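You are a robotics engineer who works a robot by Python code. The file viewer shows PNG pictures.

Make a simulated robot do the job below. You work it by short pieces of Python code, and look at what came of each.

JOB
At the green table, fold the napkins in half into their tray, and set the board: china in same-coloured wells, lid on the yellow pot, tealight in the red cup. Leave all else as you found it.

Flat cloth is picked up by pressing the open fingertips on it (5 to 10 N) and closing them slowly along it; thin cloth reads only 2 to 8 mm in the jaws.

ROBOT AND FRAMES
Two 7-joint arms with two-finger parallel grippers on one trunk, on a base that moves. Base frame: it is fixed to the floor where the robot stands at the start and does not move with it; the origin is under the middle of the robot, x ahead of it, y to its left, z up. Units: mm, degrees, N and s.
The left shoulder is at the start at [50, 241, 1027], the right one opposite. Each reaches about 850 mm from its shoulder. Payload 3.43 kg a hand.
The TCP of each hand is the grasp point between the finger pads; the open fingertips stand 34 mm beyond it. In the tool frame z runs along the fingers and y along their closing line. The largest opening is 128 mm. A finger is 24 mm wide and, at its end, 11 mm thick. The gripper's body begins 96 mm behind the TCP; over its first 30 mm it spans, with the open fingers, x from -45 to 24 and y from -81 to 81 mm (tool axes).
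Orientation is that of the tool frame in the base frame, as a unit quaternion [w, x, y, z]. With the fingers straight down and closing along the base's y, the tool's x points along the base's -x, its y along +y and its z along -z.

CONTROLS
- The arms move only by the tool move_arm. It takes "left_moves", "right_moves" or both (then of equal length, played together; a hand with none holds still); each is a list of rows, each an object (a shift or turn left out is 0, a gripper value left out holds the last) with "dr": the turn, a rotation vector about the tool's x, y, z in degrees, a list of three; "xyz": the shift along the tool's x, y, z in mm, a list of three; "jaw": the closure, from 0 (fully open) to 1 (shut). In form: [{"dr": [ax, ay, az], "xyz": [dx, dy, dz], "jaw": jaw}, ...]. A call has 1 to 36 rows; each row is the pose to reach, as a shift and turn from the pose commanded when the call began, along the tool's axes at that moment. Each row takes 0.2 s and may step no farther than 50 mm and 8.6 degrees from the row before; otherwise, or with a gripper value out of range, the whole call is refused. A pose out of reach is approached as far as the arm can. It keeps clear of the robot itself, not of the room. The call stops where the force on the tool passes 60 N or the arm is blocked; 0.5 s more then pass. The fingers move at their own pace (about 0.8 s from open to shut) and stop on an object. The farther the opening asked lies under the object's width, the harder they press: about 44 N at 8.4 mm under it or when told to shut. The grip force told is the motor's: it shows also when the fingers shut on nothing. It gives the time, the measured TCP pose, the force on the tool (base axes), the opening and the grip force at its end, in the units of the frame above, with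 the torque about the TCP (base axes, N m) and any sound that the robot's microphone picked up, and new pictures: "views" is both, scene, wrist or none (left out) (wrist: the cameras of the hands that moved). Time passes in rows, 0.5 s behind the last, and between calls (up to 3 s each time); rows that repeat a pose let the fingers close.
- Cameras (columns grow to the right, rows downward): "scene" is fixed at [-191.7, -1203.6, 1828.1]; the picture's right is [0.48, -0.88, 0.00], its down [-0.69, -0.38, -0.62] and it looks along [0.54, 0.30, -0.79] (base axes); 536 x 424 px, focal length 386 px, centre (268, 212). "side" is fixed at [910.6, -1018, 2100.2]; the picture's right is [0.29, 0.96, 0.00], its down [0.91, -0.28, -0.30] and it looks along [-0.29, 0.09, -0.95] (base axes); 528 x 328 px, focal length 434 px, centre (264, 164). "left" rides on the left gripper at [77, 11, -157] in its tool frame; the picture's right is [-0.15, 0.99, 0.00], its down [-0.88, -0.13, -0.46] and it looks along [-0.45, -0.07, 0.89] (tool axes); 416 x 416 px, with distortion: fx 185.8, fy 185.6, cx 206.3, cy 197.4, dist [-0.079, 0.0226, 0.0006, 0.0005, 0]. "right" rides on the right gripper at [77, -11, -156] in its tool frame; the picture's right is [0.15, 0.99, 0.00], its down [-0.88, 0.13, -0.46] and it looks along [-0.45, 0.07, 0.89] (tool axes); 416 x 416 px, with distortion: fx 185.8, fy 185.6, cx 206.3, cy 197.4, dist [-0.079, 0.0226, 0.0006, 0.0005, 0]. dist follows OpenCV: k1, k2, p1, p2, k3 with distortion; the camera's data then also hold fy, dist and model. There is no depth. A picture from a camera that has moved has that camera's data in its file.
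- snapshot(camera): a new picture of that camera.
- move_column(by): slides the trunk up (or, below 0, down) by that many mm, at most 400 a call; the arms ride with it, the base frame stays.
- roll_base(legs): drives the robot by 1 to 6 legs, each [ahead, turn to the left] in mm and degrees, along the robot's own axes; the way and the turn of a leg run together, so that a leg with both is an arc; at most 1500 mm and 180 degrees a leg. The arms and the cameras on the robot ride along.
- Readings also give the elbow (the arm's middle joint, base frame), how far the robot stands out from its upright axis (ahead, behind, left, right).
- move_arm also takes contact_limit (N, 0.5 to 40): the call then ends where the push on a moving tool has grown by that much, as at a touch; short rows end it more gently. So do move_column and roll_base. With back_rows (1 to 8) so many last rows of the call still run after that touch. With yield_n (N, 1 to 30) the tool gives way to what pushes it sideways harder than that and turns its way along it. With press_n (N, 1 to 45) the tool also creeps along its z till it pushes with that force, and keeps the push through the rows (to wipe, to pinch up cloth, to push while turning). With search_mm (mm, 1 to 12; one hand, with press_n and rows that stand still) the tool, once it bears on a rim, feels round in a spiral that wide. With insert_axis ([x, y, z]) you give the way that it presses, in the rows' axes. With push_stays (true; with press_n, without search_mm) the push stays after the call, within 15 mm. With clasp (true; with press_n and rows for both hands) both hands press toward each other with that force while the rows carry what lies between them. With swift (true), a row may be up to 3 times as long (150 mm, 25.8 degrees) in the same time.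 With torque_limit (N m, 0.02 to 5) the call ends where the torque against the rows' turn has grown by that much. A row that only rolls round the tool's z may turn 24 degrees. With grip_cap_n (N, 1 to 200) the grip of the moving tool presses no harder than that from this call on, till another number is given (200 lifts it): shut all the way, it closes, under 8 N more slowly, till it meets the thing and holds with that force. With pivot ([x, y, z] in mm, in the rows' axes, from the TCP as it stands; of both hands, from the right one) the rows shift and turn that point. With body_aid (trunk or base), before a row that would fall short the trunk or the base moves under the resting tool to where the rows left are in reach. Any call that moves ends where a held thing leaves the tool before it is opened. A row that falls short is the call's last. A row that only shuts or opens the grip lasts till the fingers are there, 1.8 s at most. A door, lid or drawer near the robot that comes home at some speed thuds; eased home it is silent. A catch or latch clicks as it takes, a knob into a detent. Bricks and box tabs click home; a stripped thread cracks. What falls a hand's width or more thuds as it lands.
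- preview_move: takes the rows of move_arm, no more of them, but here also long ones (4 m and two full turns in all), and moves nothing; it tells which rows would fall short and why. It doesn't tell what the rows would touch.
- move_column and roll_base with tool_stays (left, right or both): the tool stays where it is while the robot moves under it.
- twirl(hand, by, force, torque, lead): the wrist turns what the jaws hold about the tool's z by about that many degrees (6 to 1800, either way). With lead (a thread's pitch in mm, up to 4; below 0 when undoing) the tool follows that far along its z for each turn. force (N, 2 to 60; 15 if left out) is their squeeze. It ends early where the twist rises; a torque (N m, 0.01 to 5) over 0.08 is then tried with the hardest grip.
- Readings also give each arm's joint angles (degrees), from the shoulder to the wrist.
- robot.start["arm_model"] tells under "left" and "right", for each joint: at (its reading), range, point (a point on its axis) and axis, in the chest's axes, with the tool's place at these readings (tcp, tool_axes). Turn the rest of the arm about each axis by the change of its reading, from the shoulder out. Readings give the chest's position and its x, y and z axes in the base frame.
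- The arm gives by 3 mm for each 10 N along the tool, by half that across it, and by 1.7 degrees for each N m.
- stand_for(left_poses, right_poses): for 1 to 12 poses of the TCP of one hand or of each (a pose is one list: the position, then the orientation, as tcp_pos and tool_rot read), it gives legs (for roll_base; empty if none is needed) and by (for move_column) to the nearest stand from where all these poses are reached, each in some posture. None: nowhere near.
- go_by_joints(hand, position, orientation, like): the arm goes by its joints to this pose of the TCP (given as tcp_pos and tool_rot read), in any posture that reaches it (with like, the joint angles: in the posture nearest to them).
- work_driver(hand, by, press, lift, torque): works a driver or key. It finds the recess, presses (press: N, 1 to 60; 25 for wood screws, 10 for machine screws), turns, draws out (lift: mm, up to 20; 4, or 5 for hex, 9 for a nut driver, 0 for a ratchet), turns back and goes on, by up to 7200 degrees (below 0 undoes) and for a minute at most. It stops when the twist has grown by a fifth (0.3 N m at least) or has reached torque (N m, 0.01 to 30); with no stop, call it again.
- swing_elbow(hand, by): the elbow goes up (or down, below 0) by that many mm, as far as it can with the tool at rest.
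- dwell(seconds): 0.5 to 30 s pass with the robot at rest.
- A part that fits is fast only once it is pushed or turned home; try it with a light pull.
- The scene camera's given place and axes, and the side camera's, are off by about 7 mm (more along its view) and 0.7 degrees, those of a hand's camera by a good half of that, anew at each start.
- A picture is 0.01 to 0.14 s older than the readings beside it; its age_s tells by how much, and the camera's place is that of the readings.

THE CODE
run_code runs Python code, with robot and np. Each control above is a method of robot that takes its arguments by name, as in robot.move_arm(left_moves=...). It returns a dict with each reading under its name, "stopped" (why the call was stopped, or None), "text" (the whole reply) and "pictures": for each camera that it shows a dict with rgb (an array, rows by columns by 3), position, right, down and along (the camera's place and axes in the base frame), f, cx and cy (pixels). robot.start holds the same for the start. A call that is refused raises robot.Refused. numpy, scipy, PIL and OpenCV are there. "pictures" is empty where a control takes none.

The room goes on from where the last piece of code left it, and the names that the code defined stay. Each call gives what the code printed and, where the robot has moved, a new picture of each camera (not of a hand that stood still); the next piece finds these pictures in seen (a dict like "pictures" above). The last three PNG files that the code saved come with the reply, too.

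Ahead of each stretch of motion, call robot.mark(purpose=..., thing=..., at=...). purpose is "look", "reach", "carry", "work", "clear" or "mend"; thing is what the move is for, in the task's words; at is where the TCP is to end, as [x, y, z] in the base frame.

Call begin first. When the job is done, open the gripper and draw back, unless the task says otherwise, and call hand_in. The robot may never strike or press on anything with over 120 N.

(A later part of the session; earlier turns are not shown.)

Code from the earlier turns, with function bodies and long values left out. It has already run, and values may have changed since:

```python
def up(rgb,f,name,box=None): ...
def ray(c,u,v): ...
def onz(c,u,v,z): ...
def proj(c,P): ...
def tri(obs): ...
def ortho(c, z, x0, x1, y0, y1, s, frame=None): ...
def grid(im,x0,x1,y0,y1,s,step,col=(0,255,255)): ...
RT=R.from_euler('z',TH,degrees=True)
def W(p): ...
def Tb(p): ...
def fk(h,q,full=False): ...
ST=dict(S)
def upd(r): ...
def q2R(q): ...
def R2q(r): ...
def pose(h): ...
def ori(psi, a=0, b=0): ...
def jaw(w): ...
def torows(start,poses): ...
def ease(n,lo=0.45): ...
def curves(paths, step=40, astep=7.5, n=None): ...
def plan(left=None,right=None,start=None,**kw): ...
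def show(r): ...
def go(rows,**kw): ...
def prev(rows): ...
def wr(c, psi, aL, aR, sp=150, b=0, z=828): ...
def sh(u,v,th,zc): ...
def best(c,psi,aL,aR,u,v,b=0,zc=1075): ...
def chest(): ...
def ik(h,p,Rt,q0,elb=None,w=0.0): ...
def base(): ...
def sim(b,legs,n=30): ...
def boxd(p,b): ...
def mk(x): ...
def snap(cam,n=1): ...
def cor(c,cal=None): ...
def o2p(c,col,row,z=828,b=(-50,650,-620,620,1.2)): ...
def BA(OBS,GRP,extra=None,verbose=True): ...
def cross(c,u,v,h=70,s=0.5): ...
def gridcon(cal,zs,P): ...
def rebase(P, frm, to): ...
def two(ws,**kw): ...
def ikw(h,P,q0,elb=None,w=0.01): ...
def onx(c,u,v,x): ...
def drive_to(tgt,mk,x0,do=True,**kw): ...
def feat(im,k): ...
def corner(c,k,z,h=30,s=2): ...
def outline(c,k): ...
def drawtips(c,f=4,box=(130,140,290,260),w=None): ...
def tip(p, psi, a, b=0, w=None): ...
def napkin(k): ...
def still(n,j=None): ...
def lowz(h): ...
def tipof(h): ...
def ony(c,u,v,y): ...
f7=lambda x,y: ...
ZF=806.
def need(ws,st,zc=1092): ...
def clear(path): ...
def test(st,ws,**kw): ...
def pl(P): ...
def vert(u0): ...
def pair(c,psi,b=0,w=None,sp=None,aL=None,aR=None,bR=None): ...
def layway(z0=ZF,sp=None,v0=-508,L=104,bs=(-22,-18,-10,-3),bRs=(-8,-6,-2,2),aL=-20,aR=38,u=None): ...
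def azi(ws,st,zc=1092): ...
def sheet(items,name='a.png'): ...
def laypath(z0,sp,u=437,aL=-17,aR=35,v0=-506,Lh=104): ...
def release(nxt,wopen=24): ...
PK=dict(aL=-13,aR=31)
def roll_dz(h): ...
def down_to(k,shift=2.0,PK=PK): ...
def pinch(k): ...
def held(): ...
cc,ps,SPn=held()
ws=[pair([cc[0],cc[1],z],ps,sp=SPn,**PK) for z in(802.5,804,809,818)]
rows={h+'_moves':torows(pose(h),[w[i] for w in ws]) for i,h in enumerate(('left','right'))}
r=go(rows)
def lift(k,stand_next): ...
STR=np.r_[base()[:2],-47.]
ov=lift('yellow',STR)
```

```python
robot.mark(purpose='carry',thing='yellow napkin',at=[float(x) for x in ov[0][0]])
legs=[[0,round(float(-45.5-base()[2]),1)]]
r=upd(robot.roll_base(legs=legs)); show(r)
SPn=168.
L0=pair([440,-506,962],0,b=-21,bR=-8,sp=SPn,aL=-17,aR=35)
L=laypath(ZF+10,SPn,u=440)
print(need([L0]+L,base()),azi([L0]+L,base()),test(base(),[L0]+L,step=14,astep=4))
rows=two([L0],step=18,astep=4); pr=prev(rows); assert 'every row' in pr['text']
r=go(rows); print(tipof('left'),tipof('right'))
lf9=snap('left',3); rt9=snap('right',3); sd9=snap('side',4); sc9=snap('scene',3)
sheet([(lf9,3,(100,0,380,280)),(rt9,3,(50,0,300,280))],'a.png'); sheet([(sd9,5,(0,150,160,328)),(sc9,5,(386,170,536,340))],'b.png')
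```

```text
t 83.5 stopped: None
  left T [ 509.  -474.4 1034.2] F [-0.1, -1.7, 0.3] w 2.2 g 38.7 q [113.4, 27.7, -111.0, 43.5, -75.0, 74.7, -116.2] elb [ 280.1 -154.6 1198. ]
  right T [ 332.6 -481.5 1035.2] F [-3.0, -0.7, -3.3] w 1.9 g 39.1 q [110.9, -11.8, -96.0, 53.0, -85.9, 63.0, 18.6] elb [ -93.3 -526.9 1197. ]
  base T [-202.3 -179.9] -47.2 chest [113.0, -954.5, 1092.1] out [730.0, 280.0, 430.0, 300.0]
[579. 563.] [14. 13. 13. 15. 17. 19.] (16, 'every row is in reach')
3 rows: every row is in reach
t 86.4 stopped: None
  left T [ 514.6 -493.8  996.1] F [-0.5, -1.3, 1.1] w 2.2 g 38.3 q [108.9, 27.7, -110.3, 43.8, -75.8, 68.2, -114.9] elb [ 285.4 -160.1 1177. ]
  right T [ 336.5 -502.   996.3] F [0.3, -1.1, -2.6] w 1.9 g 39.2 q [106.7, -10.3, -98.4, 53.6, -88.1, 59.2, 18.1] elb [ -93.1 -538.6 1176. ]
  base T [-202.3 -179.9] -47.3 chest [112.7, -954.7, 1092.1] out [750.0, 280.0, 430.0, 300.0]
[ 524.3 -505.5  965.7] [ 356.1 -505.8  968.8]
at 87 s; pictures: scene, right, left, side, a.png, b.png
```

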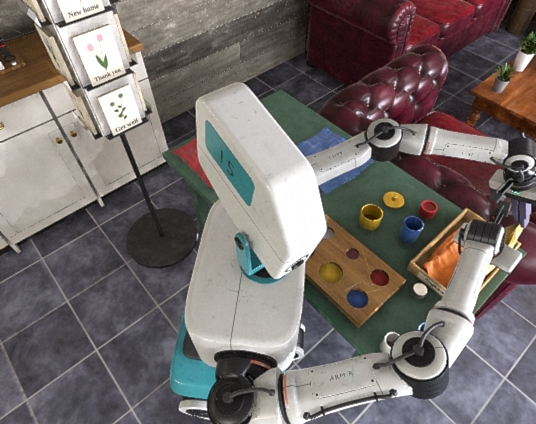

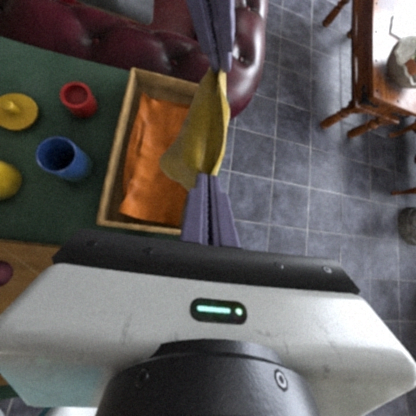

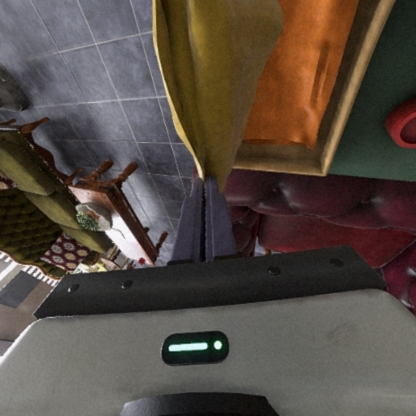

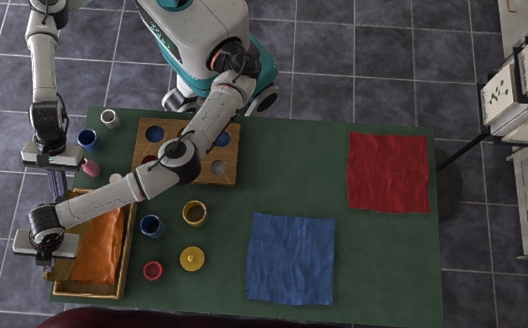

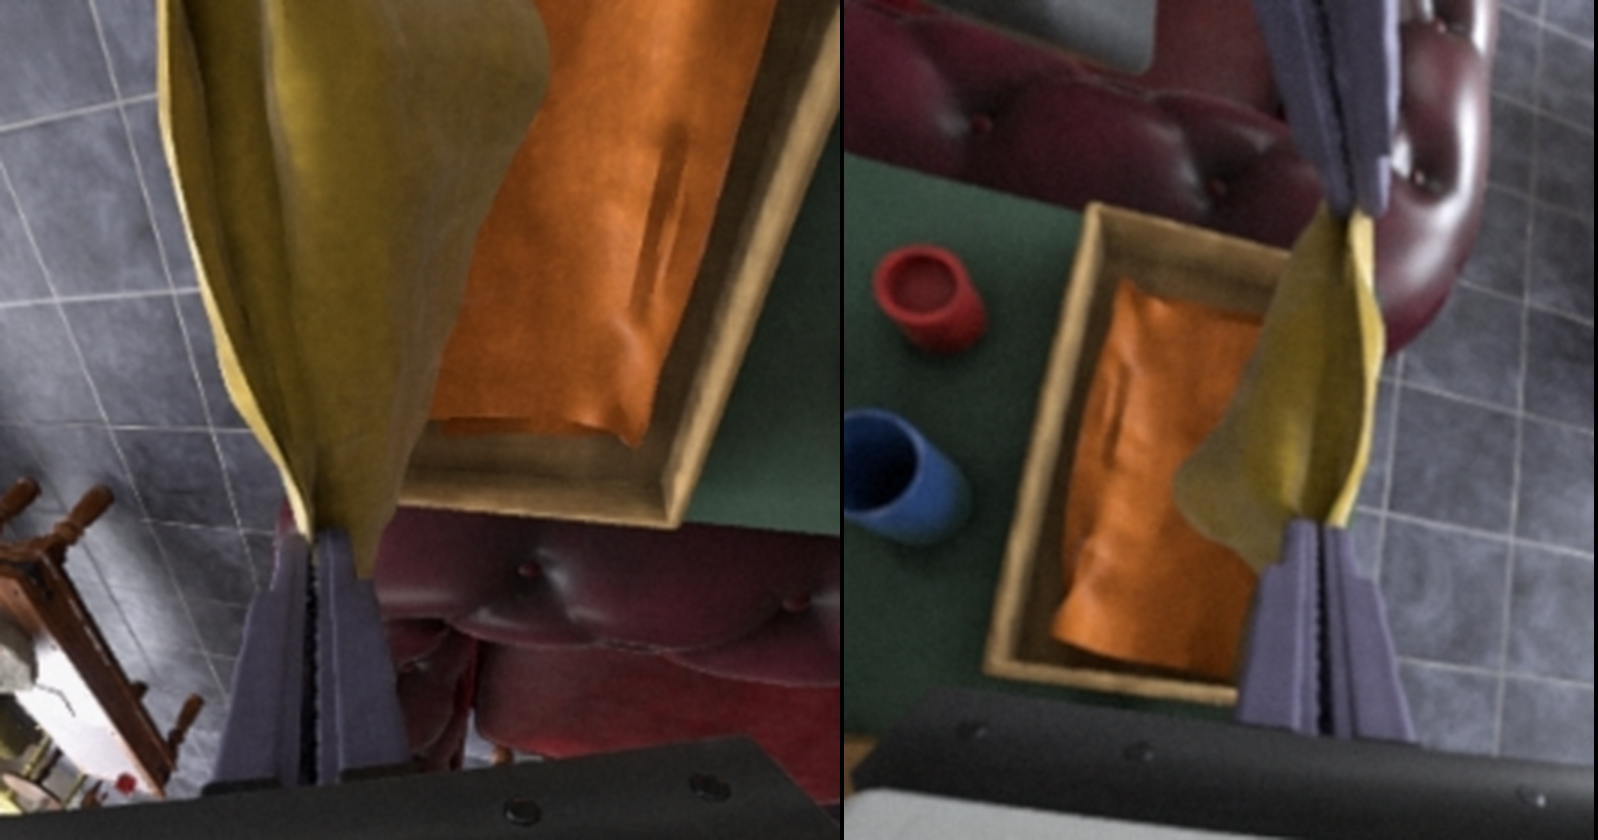

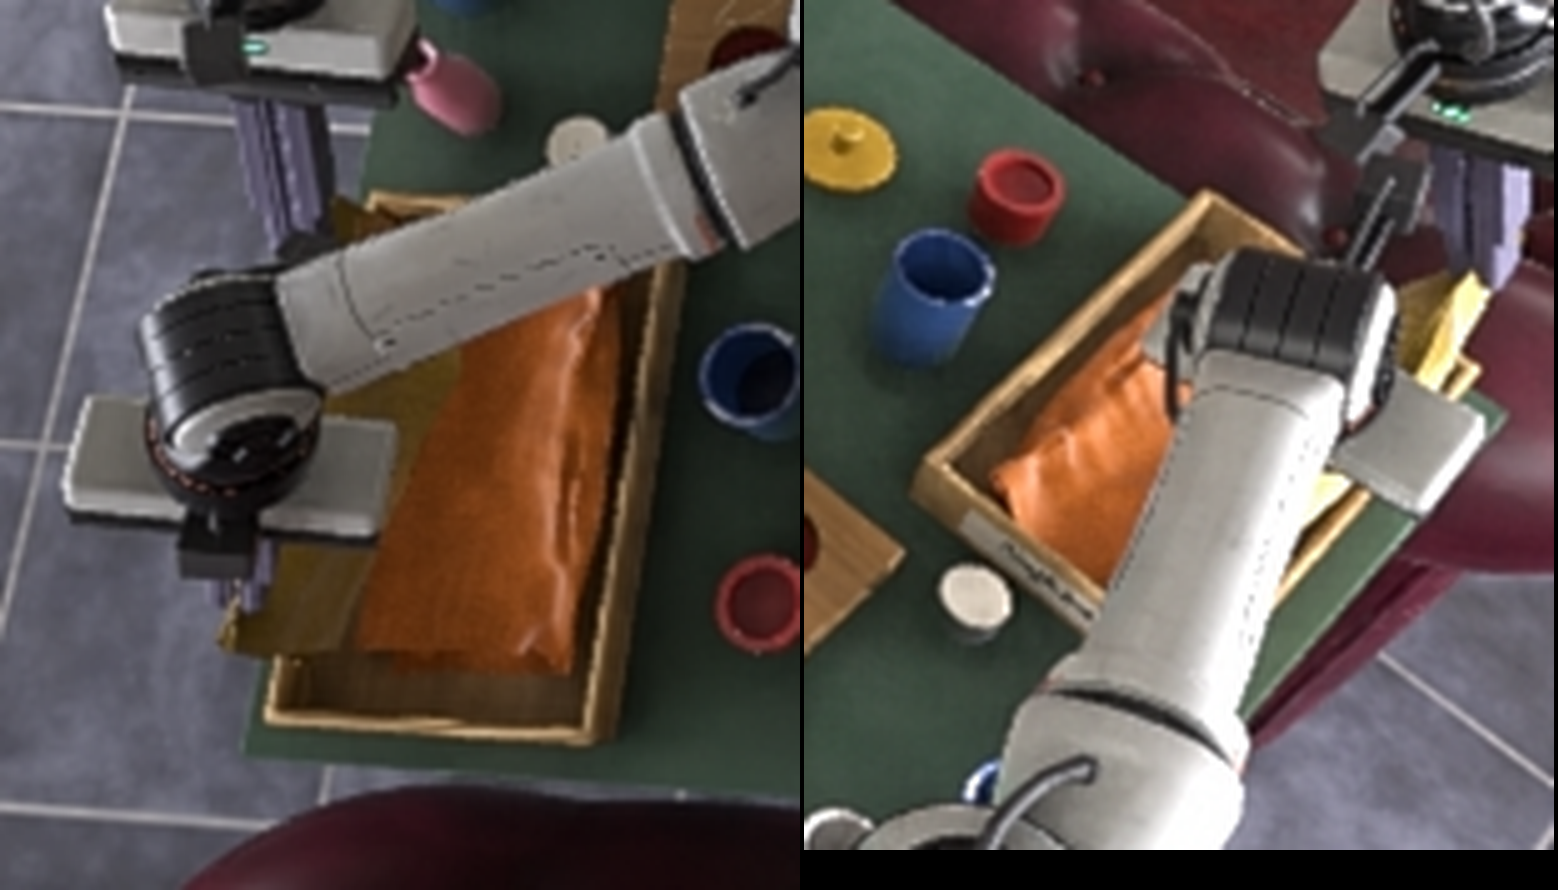

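```python
P,e=tri([(cor(lf9),100+548/3,65/3),(cor(rt9),50+(1174-844)/3,492/3),(cor(sd9),462/5,150+372/5)]); print('flare',Tb(P),e)
P,e=tri([(cor(lf9),100+372/3,578/3),(cor(sd9),350/5,150+652/5)]); print('corner',Tb(P),e)
f0=[RT.inv().apply(ST[h+'_ft_force']) for h in('left','right')]
SPn=173.
rows=two([pair([440,-508,950],0,b=-21,bR=-8,sp=SPn,aL=-17,aR=35)],step=8,astep=4)
robot.mark(purpose='work',thing='yellow napkin',at=[float(x) for x in pair([440,-508,950],0,b=-21,bR=-8,sp=SPn,aL=-17,aR=35)[0][0]])
r=go(rows); print(tipof('left'),tipof('right'),f0,[RT.inv().apply(ST[h+'_ft_force']) for h in('left','right')])
lf9=snap('left',3); rt9=snap('right',3); sd9=snap('side',4); sc9=snap('scene',3)
sheet([(lf9,3,(100,0,380,280)),(rt9,3,(50,0,300,280))],'a.png')
```

```text
flare [ 395.9 -445.5  882.3] [0.4, 0.8, 0.5]
corner [ 553.6 -477.2  932.6] [19.4, 19.4]
t 87.6 stopped: None
  left T [ 514.4 -497.4  983.8] F [-2.8, 0.4, 1.1] w 2.2 g 38.7 q [107.7, 27.5, -110.6, 44.2, -76.3, 66.9, -114.6] elb [ 286.5 -162.9 1172. ]
  right T [ 334.9 -504.3  984.7] F [2.3, -0.1, -1.8] w 1.9 g 39.2 q [105.8, -9.8, -99.1, 54.5, -88.7, 58.4, 18.5] elb [ -93.9 -542.1 1171. ]
  base T [-202.3 -179.9] -47.3 chest [112.6, -954.7, 1092.1] out [750.0, 280.0, 430.0, 300.0]
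[ 524.4 -509.   953.4] [ 354.4 -508.2  957.1] [array([-0. , -1.4,  1.1]), array([ 0.7, -0.9, -2.6])] [array([-2.8, -0.6,  1.1]), array([ 2.2,  0.7, -1.8])]
at 88 s; pictures: scene, right, left, side, a.png
```

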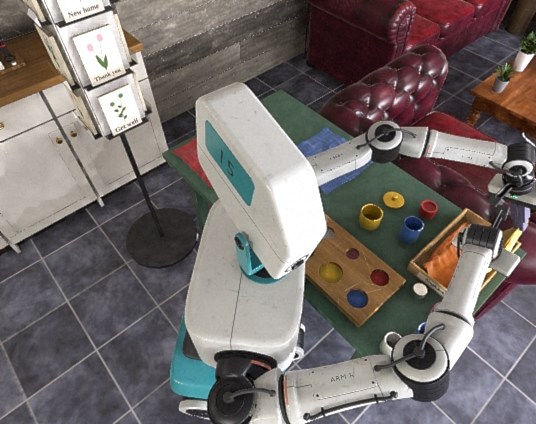

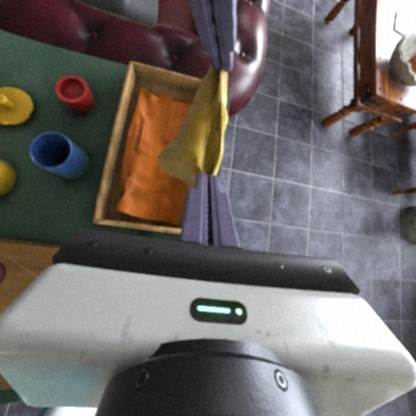

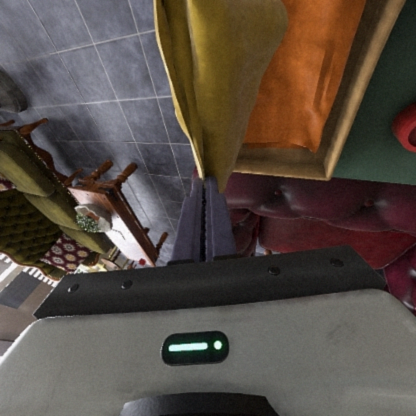

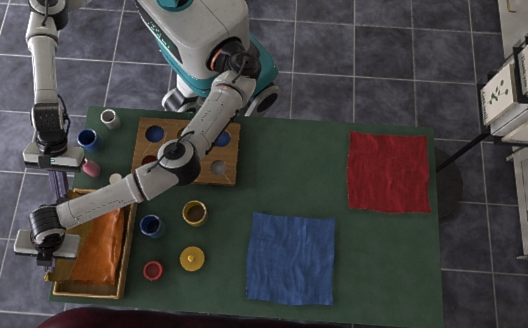

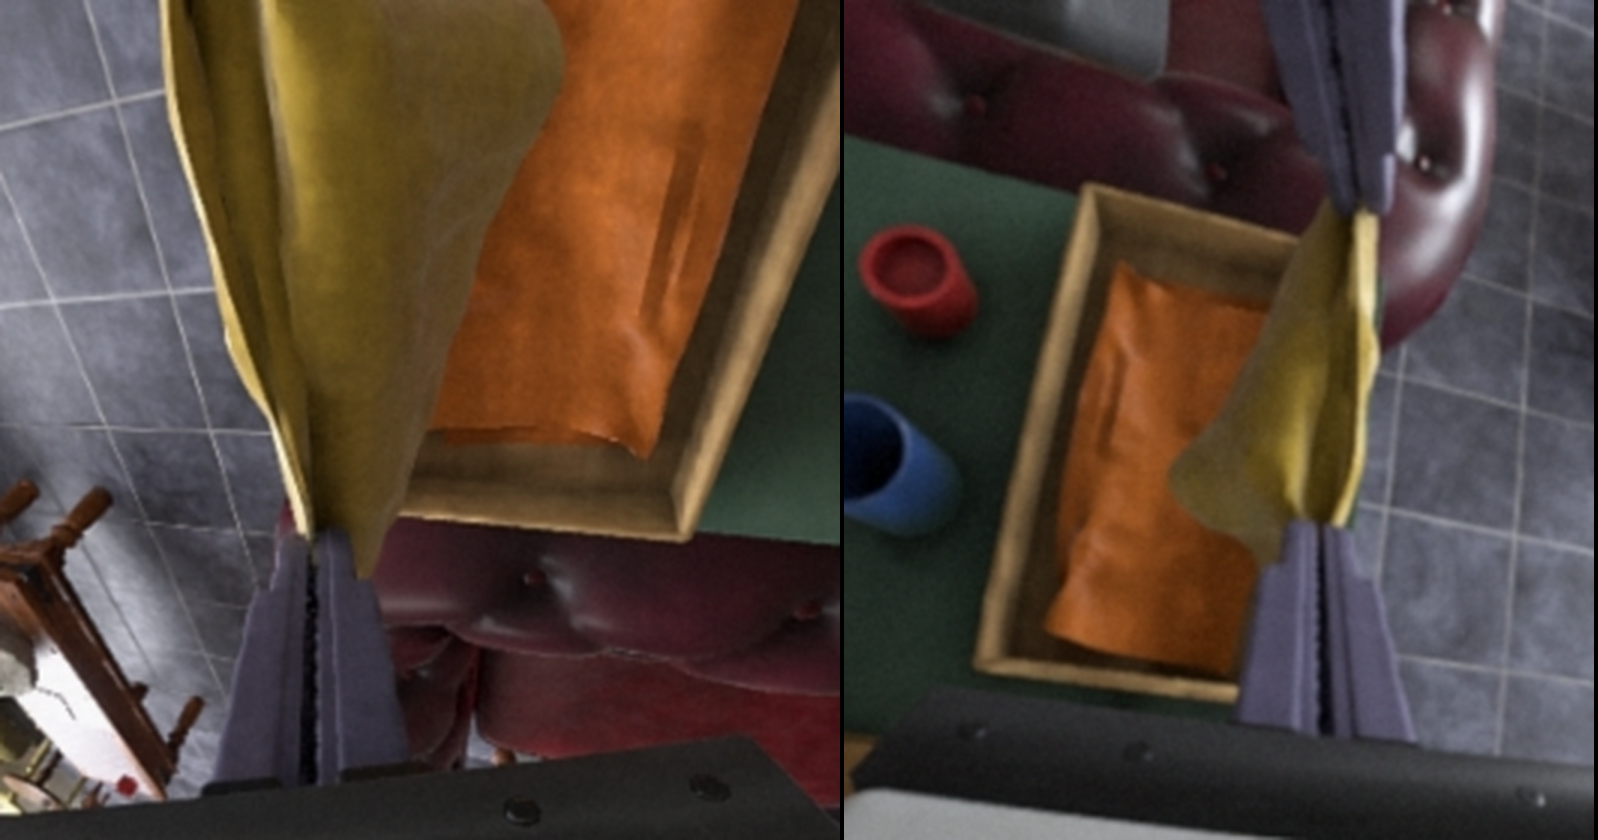

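```python
SPn=169.5
def brush(sp,zend,u=441,vend=-400):
    cs=[[-560,945,-30,-22],[-585,918,-34,-28],[-560,905,-32,-25],[-505,898,-26,-15],[-462,878,-18,-7],[-428,850,-10,-2],[vend,zend,-4,0]]
    return [pair([u,v,z],0,b=b,bR=br,sp=sp,aL=-17,aR=35) for v,z,b,br in cs]
L=brush(SPn,826); print(need(L,base()),azi(L,base()))
rows=two(L,step=17,astep=4.5); pr=prev(rows); assert 'every row' in pr['text']
rows=two(L[:4],step=17,astep=4.5)
robot.mark(purpose='work',thing='yellow napkin',at=[float(x) for x in L[-1][0][0]])
r=go(rows); print(tipof('left'),tipof('right'))
lf9=snap('left',3); rt9=snap('right',3); sd9=snap('side',4); sc9=snap('scene',3)
sheet([(lf9,3,(60,0,340,280)),(rt9,3,(80,0,330,280))],'a.png'); sheet([(sd9,5,(0,150,160,328)),(sc9,5,(386,170,536,340))],'b.png')
```

```text
[587. 559.] [13. 12. 13. 15. 16. 17. 19.]
18 rows: every row is in reach
t 90.6 stopped: None
  left T [ 515.8 -490.7  930. ] F [-4.2, -1.9, 1.2] w 2.2 g 38.4 q [103.6, 35.2, -110.4, 55.7, -79.7, 55.8, -109.0] elb [ 304.  -127.4 1147. ]
  right T [ 336.2 -498.6  931.4] F [3.0, -0.9, -3.6] w 1.9 g 39.7 q [103.2, -12.0, -105.6, 58.7, -98.1, 54.7, 26.8] elb [ -85.1 -534.5 1155. ]
  base T [-202.3 -179.9] -47.3 chest [112.7, -954.8, 1092.1] out [750.0, 280.0, 470.0, 300.0]
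[ 525.7 -505.   900.8] [ 355.7 -505.6  904.5]
at 91 s; pictures: scene, right, left, side, a.png, b.png
```

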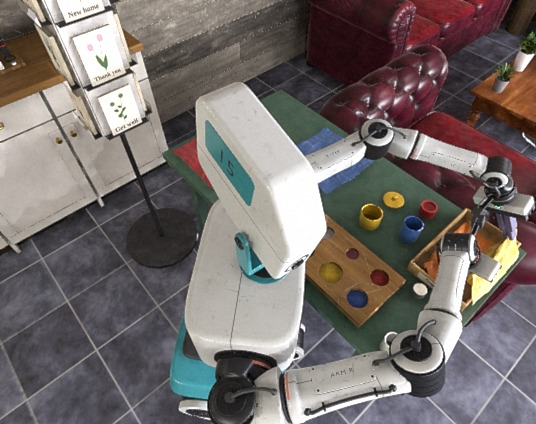

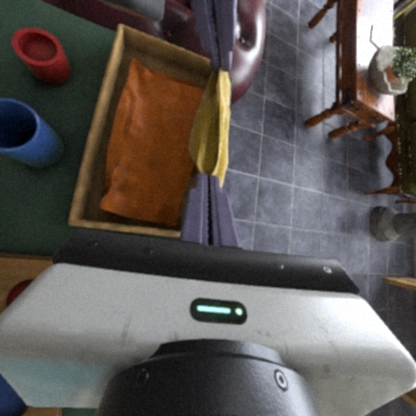

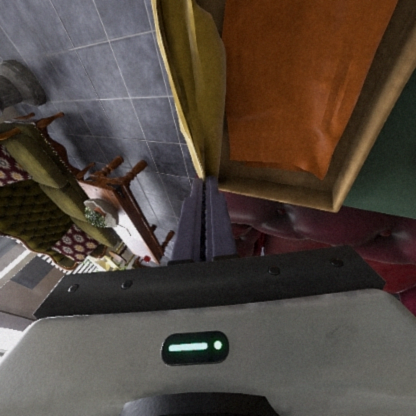

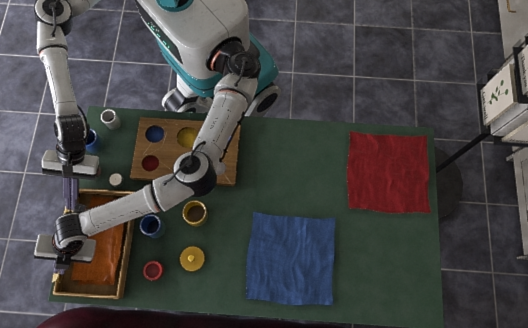

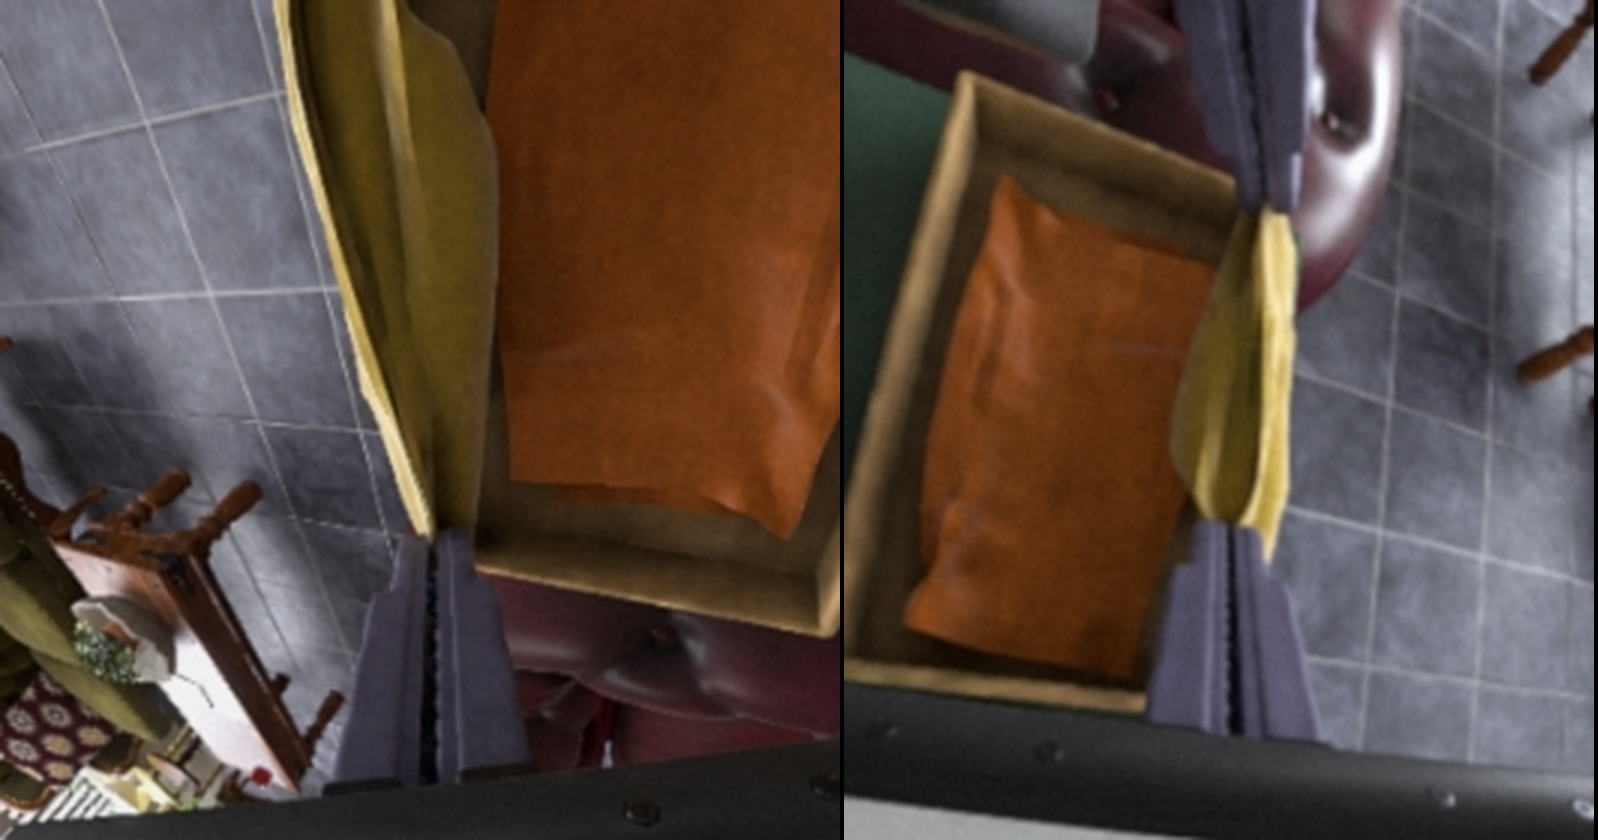

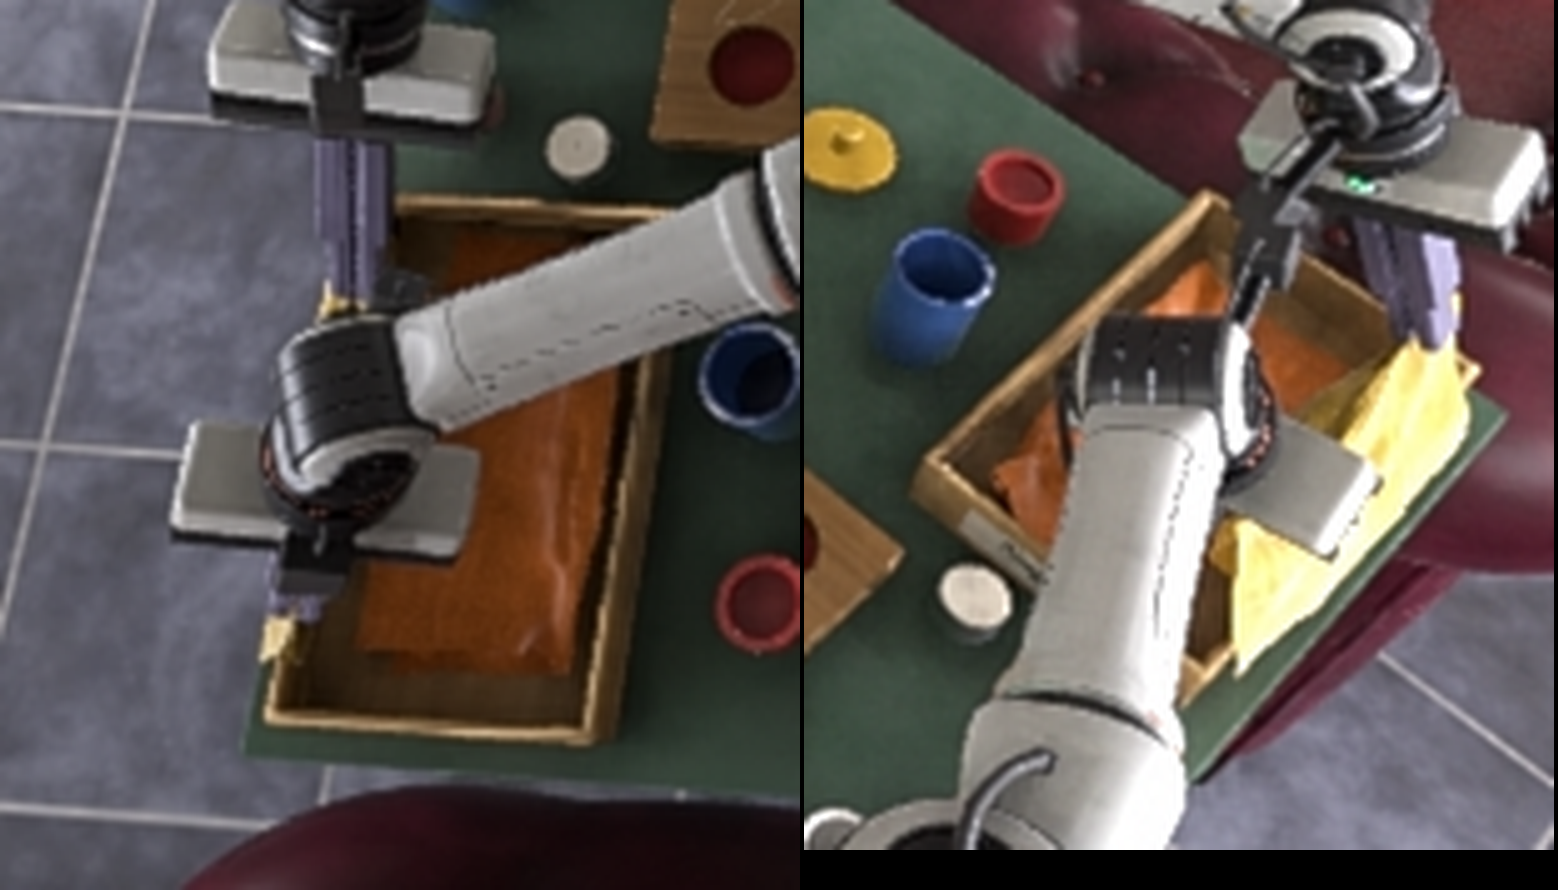

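```python
L=brush(167.5,826)[4:]
rows=two(L,step=14,astep=4.5); pr=prev(rows); assert 'every row' in pr['text']
r=go(rows); print(tipof('left'),tipof('right'))
lf9=snap('left',3); rt9=snap('right',3); sd9=snap('side',4); sc9=snap('scene',3)
sheet([(lf9,2.5,(0,0,330,300)),(rt9,2.5,(100,0,416,300))],'a.png'); sheet([(sd9,5,(20,150,180,328)),(sc9,5,(386,170,536,340))],'b.png')
```

```text
10 rows: every row is in reach
t 93.0 stopped: None
  left T [ 516.1 -397.2  862.5] F [-3.7, -0.7, 0.7] w 2.2 g 38.5 q [103.9, 36.0, -120.3, 59.3, -83.7, 67.2, -109.6] elb [ 305.1 -121.7 1145. ]
  right T [ 338.  -399.8  860.6] F [0.9, -2.7, -3.0] w 1.9 g 38.8 q [94.6, -17.0, -104.9, 59.2, -98.5, 48.7, 37.3] elb [ -67.4 -516.1 1110. ]
  base T [-202.3 -179.9] -47.3 chest [112.7, -954.7, 1092.0] out [690.0, 280.0, 480.0, 300.0]
[ 526.1 -399.6  830.1] [ 357.4 -400.1  832.7]
at 93 s; pictures: scene, right, left, side, a.png, b.png
```

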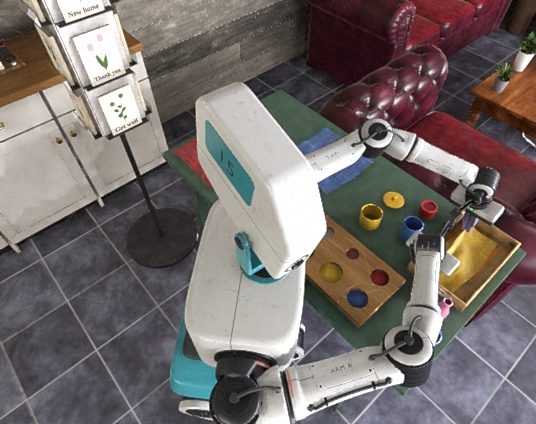

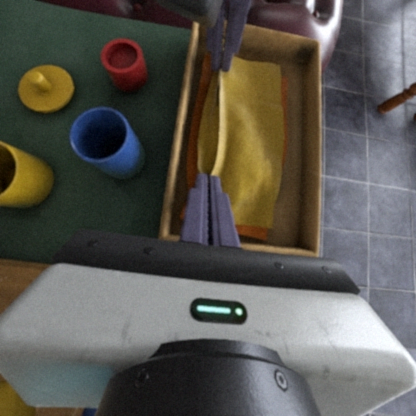

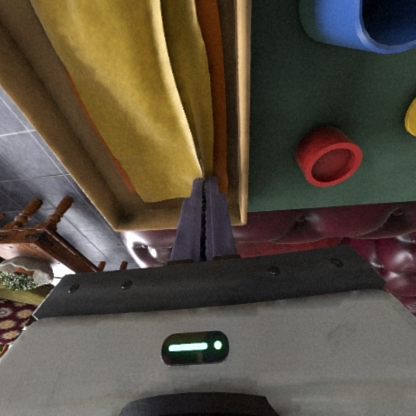

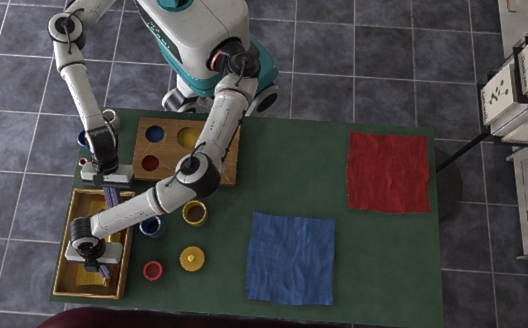

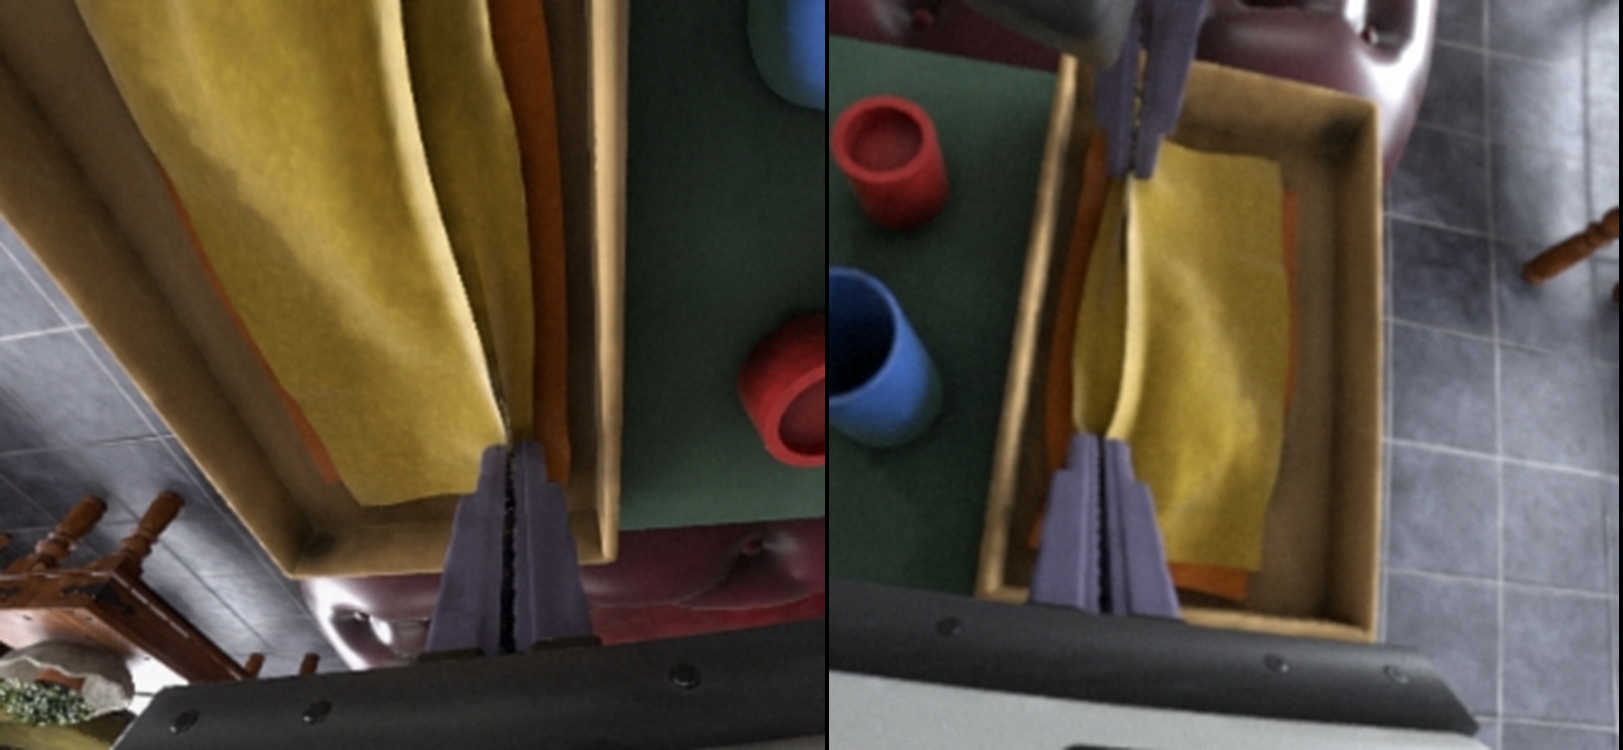

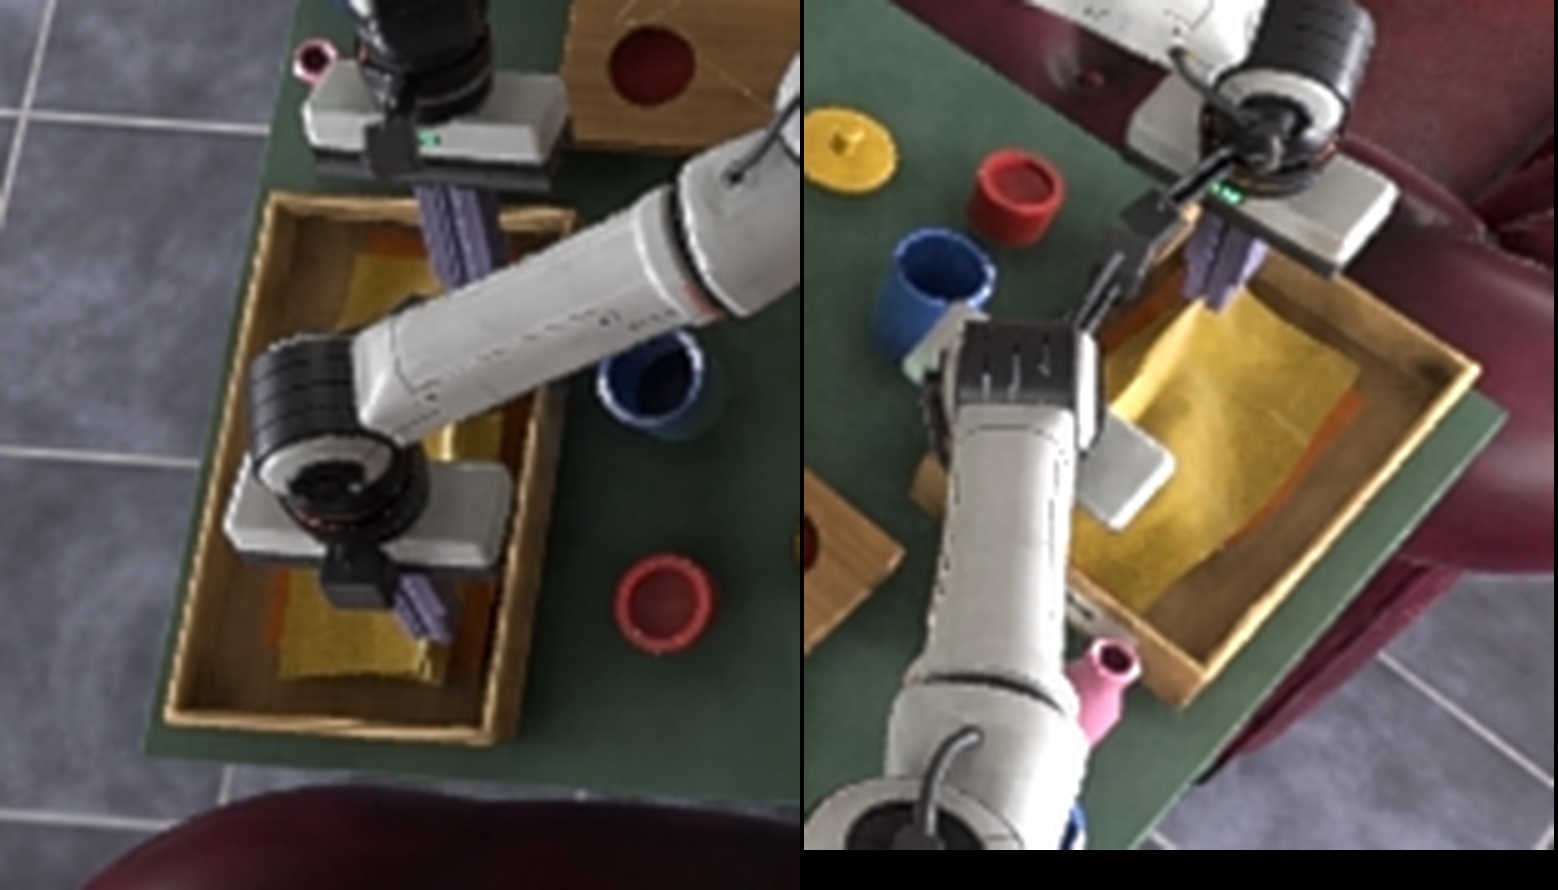

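```python
nc,npsi=napkin('red'); print(nc,npsi)
for pk in(dict(aL=-13,aR=31),dict(aL=-17,aR=35)):
  for th in(28,31,34,37):
    s2=np.r_[-204.6,-180.5,th]; ws=[pair([nc[0]-5,nc[1]-25,940],npsi,w=50,**pk),pair([*nc,850],npsi,**pk),pair([*nc,799],npsi,**pk),pair([*nc,925],npsi,**pk)]
    print(pk,th,need(ws,s2),azi(ws,s2),test(s2,ws))
```

```text
[158.  411.3] 90.6075512440106
{'aL': -13, 'aR': 31} 28 [583. 599.] [21. 28. 29. 30.] (13, "right hand would fall short: row 5, 6, 7, 8, 9, 10, 11, 12, 13 (row 5: the arm would meet the robot's body; short by 4.0 mm and 1.0 degrees; no clear posture reaches the last pose from here; it does with the base 100.0 mm ahead an")
{'aL': -13, 'aR': 31} 31 [595. 587.] [16. 22. 22. 23.] (13, "right hand would fall short: row 8, 9, 10, 12, 13 (row 8: the arm would meet the robot's body; short by 21.0 mm and 0.0 degrees; no clear posture reaches the last pose from here; it does with the base 100.0 mm ahead and 0.0 to the")
{'aL': -13, 'aR': 31} 34 [607. 576.] [11. 16. 17. 17.] (13, 'every row is in reach')
{'aL': -13, 'aR': 31} 37 [619. 564.] [ 6. 11. 11. 11.] (13, 'left hand would fall short: row 7, 8, 9, 10, 11, 12, 13 (row 7: the arm is stretched; short by 24.0 mm and 0.0 degrees; no clear posture reaches the last pose from here; it does with the base 100.0 mm ahead and 0.0 to the left; it')
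{'aL': -17, 'aR': 35} 28 [571. 583.] [16. 23. 23. 23.] (13, "right hand would fall short: row 7, 8, 9, 10, 11, 12, 13 (row 7: the arm would meet the robot's body; short by 14.0 mm and 0.0 degrees; no clear posture reaches the last pose from here; it does with the base 100.0 mm ahead and 0.0")
{'aL': -17, 'aR': 35} 31 [583. 572.] [12. 17. 18. 18.] (13, 'every row is in reach')
{'aL': -17, 'aR': 35} 34 [595. 561.] [ 7. 12. 12. 12.] (13, 'every row is in reach')
{'aL': -17, 'aR': 35} 37 [607. 549.] [2. 7. 7. 7.] (13, 'every row is in reach')
at 93 s; pictures: scene, side
```

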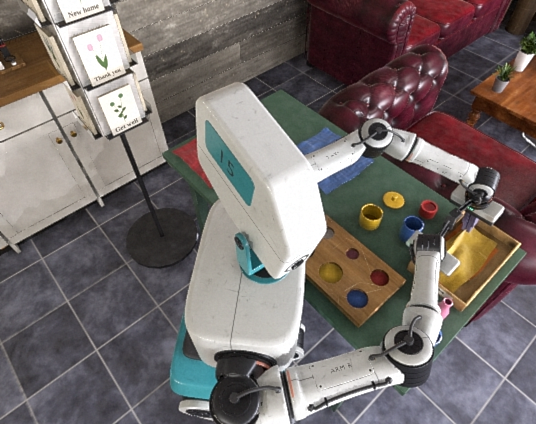

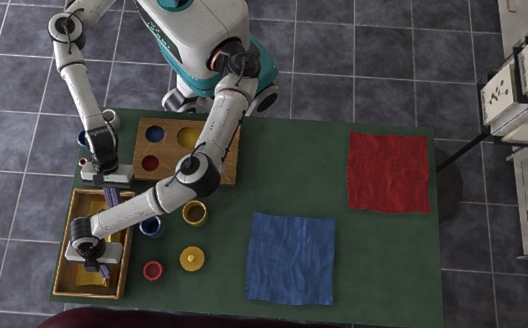

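```python
PK=dict(aL=-8,aR=26)
SR=np.array([-204.6+55*np.cos(np.radians(50)),-180.5+55*np.sin(np.radians(50)),31.])
for s2 in(SR,SR+[8,15,0],SR+[8,15,-2]):
    ws=[pair([nc[0]-5,nc[1]-25,940],npsi,w=44,**PK),pair([*nc,850],npsi,**PK),pair([*nc,799],npsi,**PK),pair([*nc,925],npsi,**PK)]
    print(s2,need(ws,s2),azi(ws,s2),test(s2,ws))
SR=SR+[8,15,0]
hov=ws[0]
rows=release([[rebase(p,SR,base()) for p in hov]]); pr=prev(rows); assert 'every row' in pr['text']
robot.mark(purpose='clear',thing='yellow napkin',at=[float(x) for x in rebase(hov[0],SR,base())[0]])
r=go(rows)
sd9=snap('side',4); sc9=snap('scene',3)
sheet([(sd9,5,(20,150,180,328)),(sc9,5,(386,170,536,340))],'b.png')
sheet([(snap('left',3),2.5,(0,0,330,300)),(snap('right',3),2.5,(100,0,416,300))],'a.png')
```

```text
[-169.2 -138.4   31. ] [557. 557.] [12. 16. 17. 17.] (13, 'every row is in reach')
[-161.2 -123.4   31. ] [541. 541.] [ 9. 13. 14. 14.] (12, 'every row is in reach')
[-161.2 -123.4   29. ] [533. 548.] [12. 16. 16. 17.] (12, 'every row is in reach')
11 rows: every row is in reach
t 95.9 stopped: None
  left T [ 439.4 -367.6  976. ] F [0.8, -0.7, 0.2] w 44.0 g 0.1 q [118.0, 37.9, -118.2, 67.8, -74.4, 88.8, -96.1] elb [ 293.6  -97.1 1205. ]
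  right T [ 262.  -405.7  976.1] F [-1.4, -0.6, -2.9] w 44.0 g 0.1 q [106.0, -5.4, -92.6, 71.4, -81.4, 66.5, 18.6] elb [-108.4 -560.4 1176. ]
  base T [-202.3 -179.9] -47.3 chest [112.6, -954.8, 1092.8] out [640.0, 280.0, 490.0, 300.0]
at 96 s; pictures: scene, right, left, side, b.png, a.png
```

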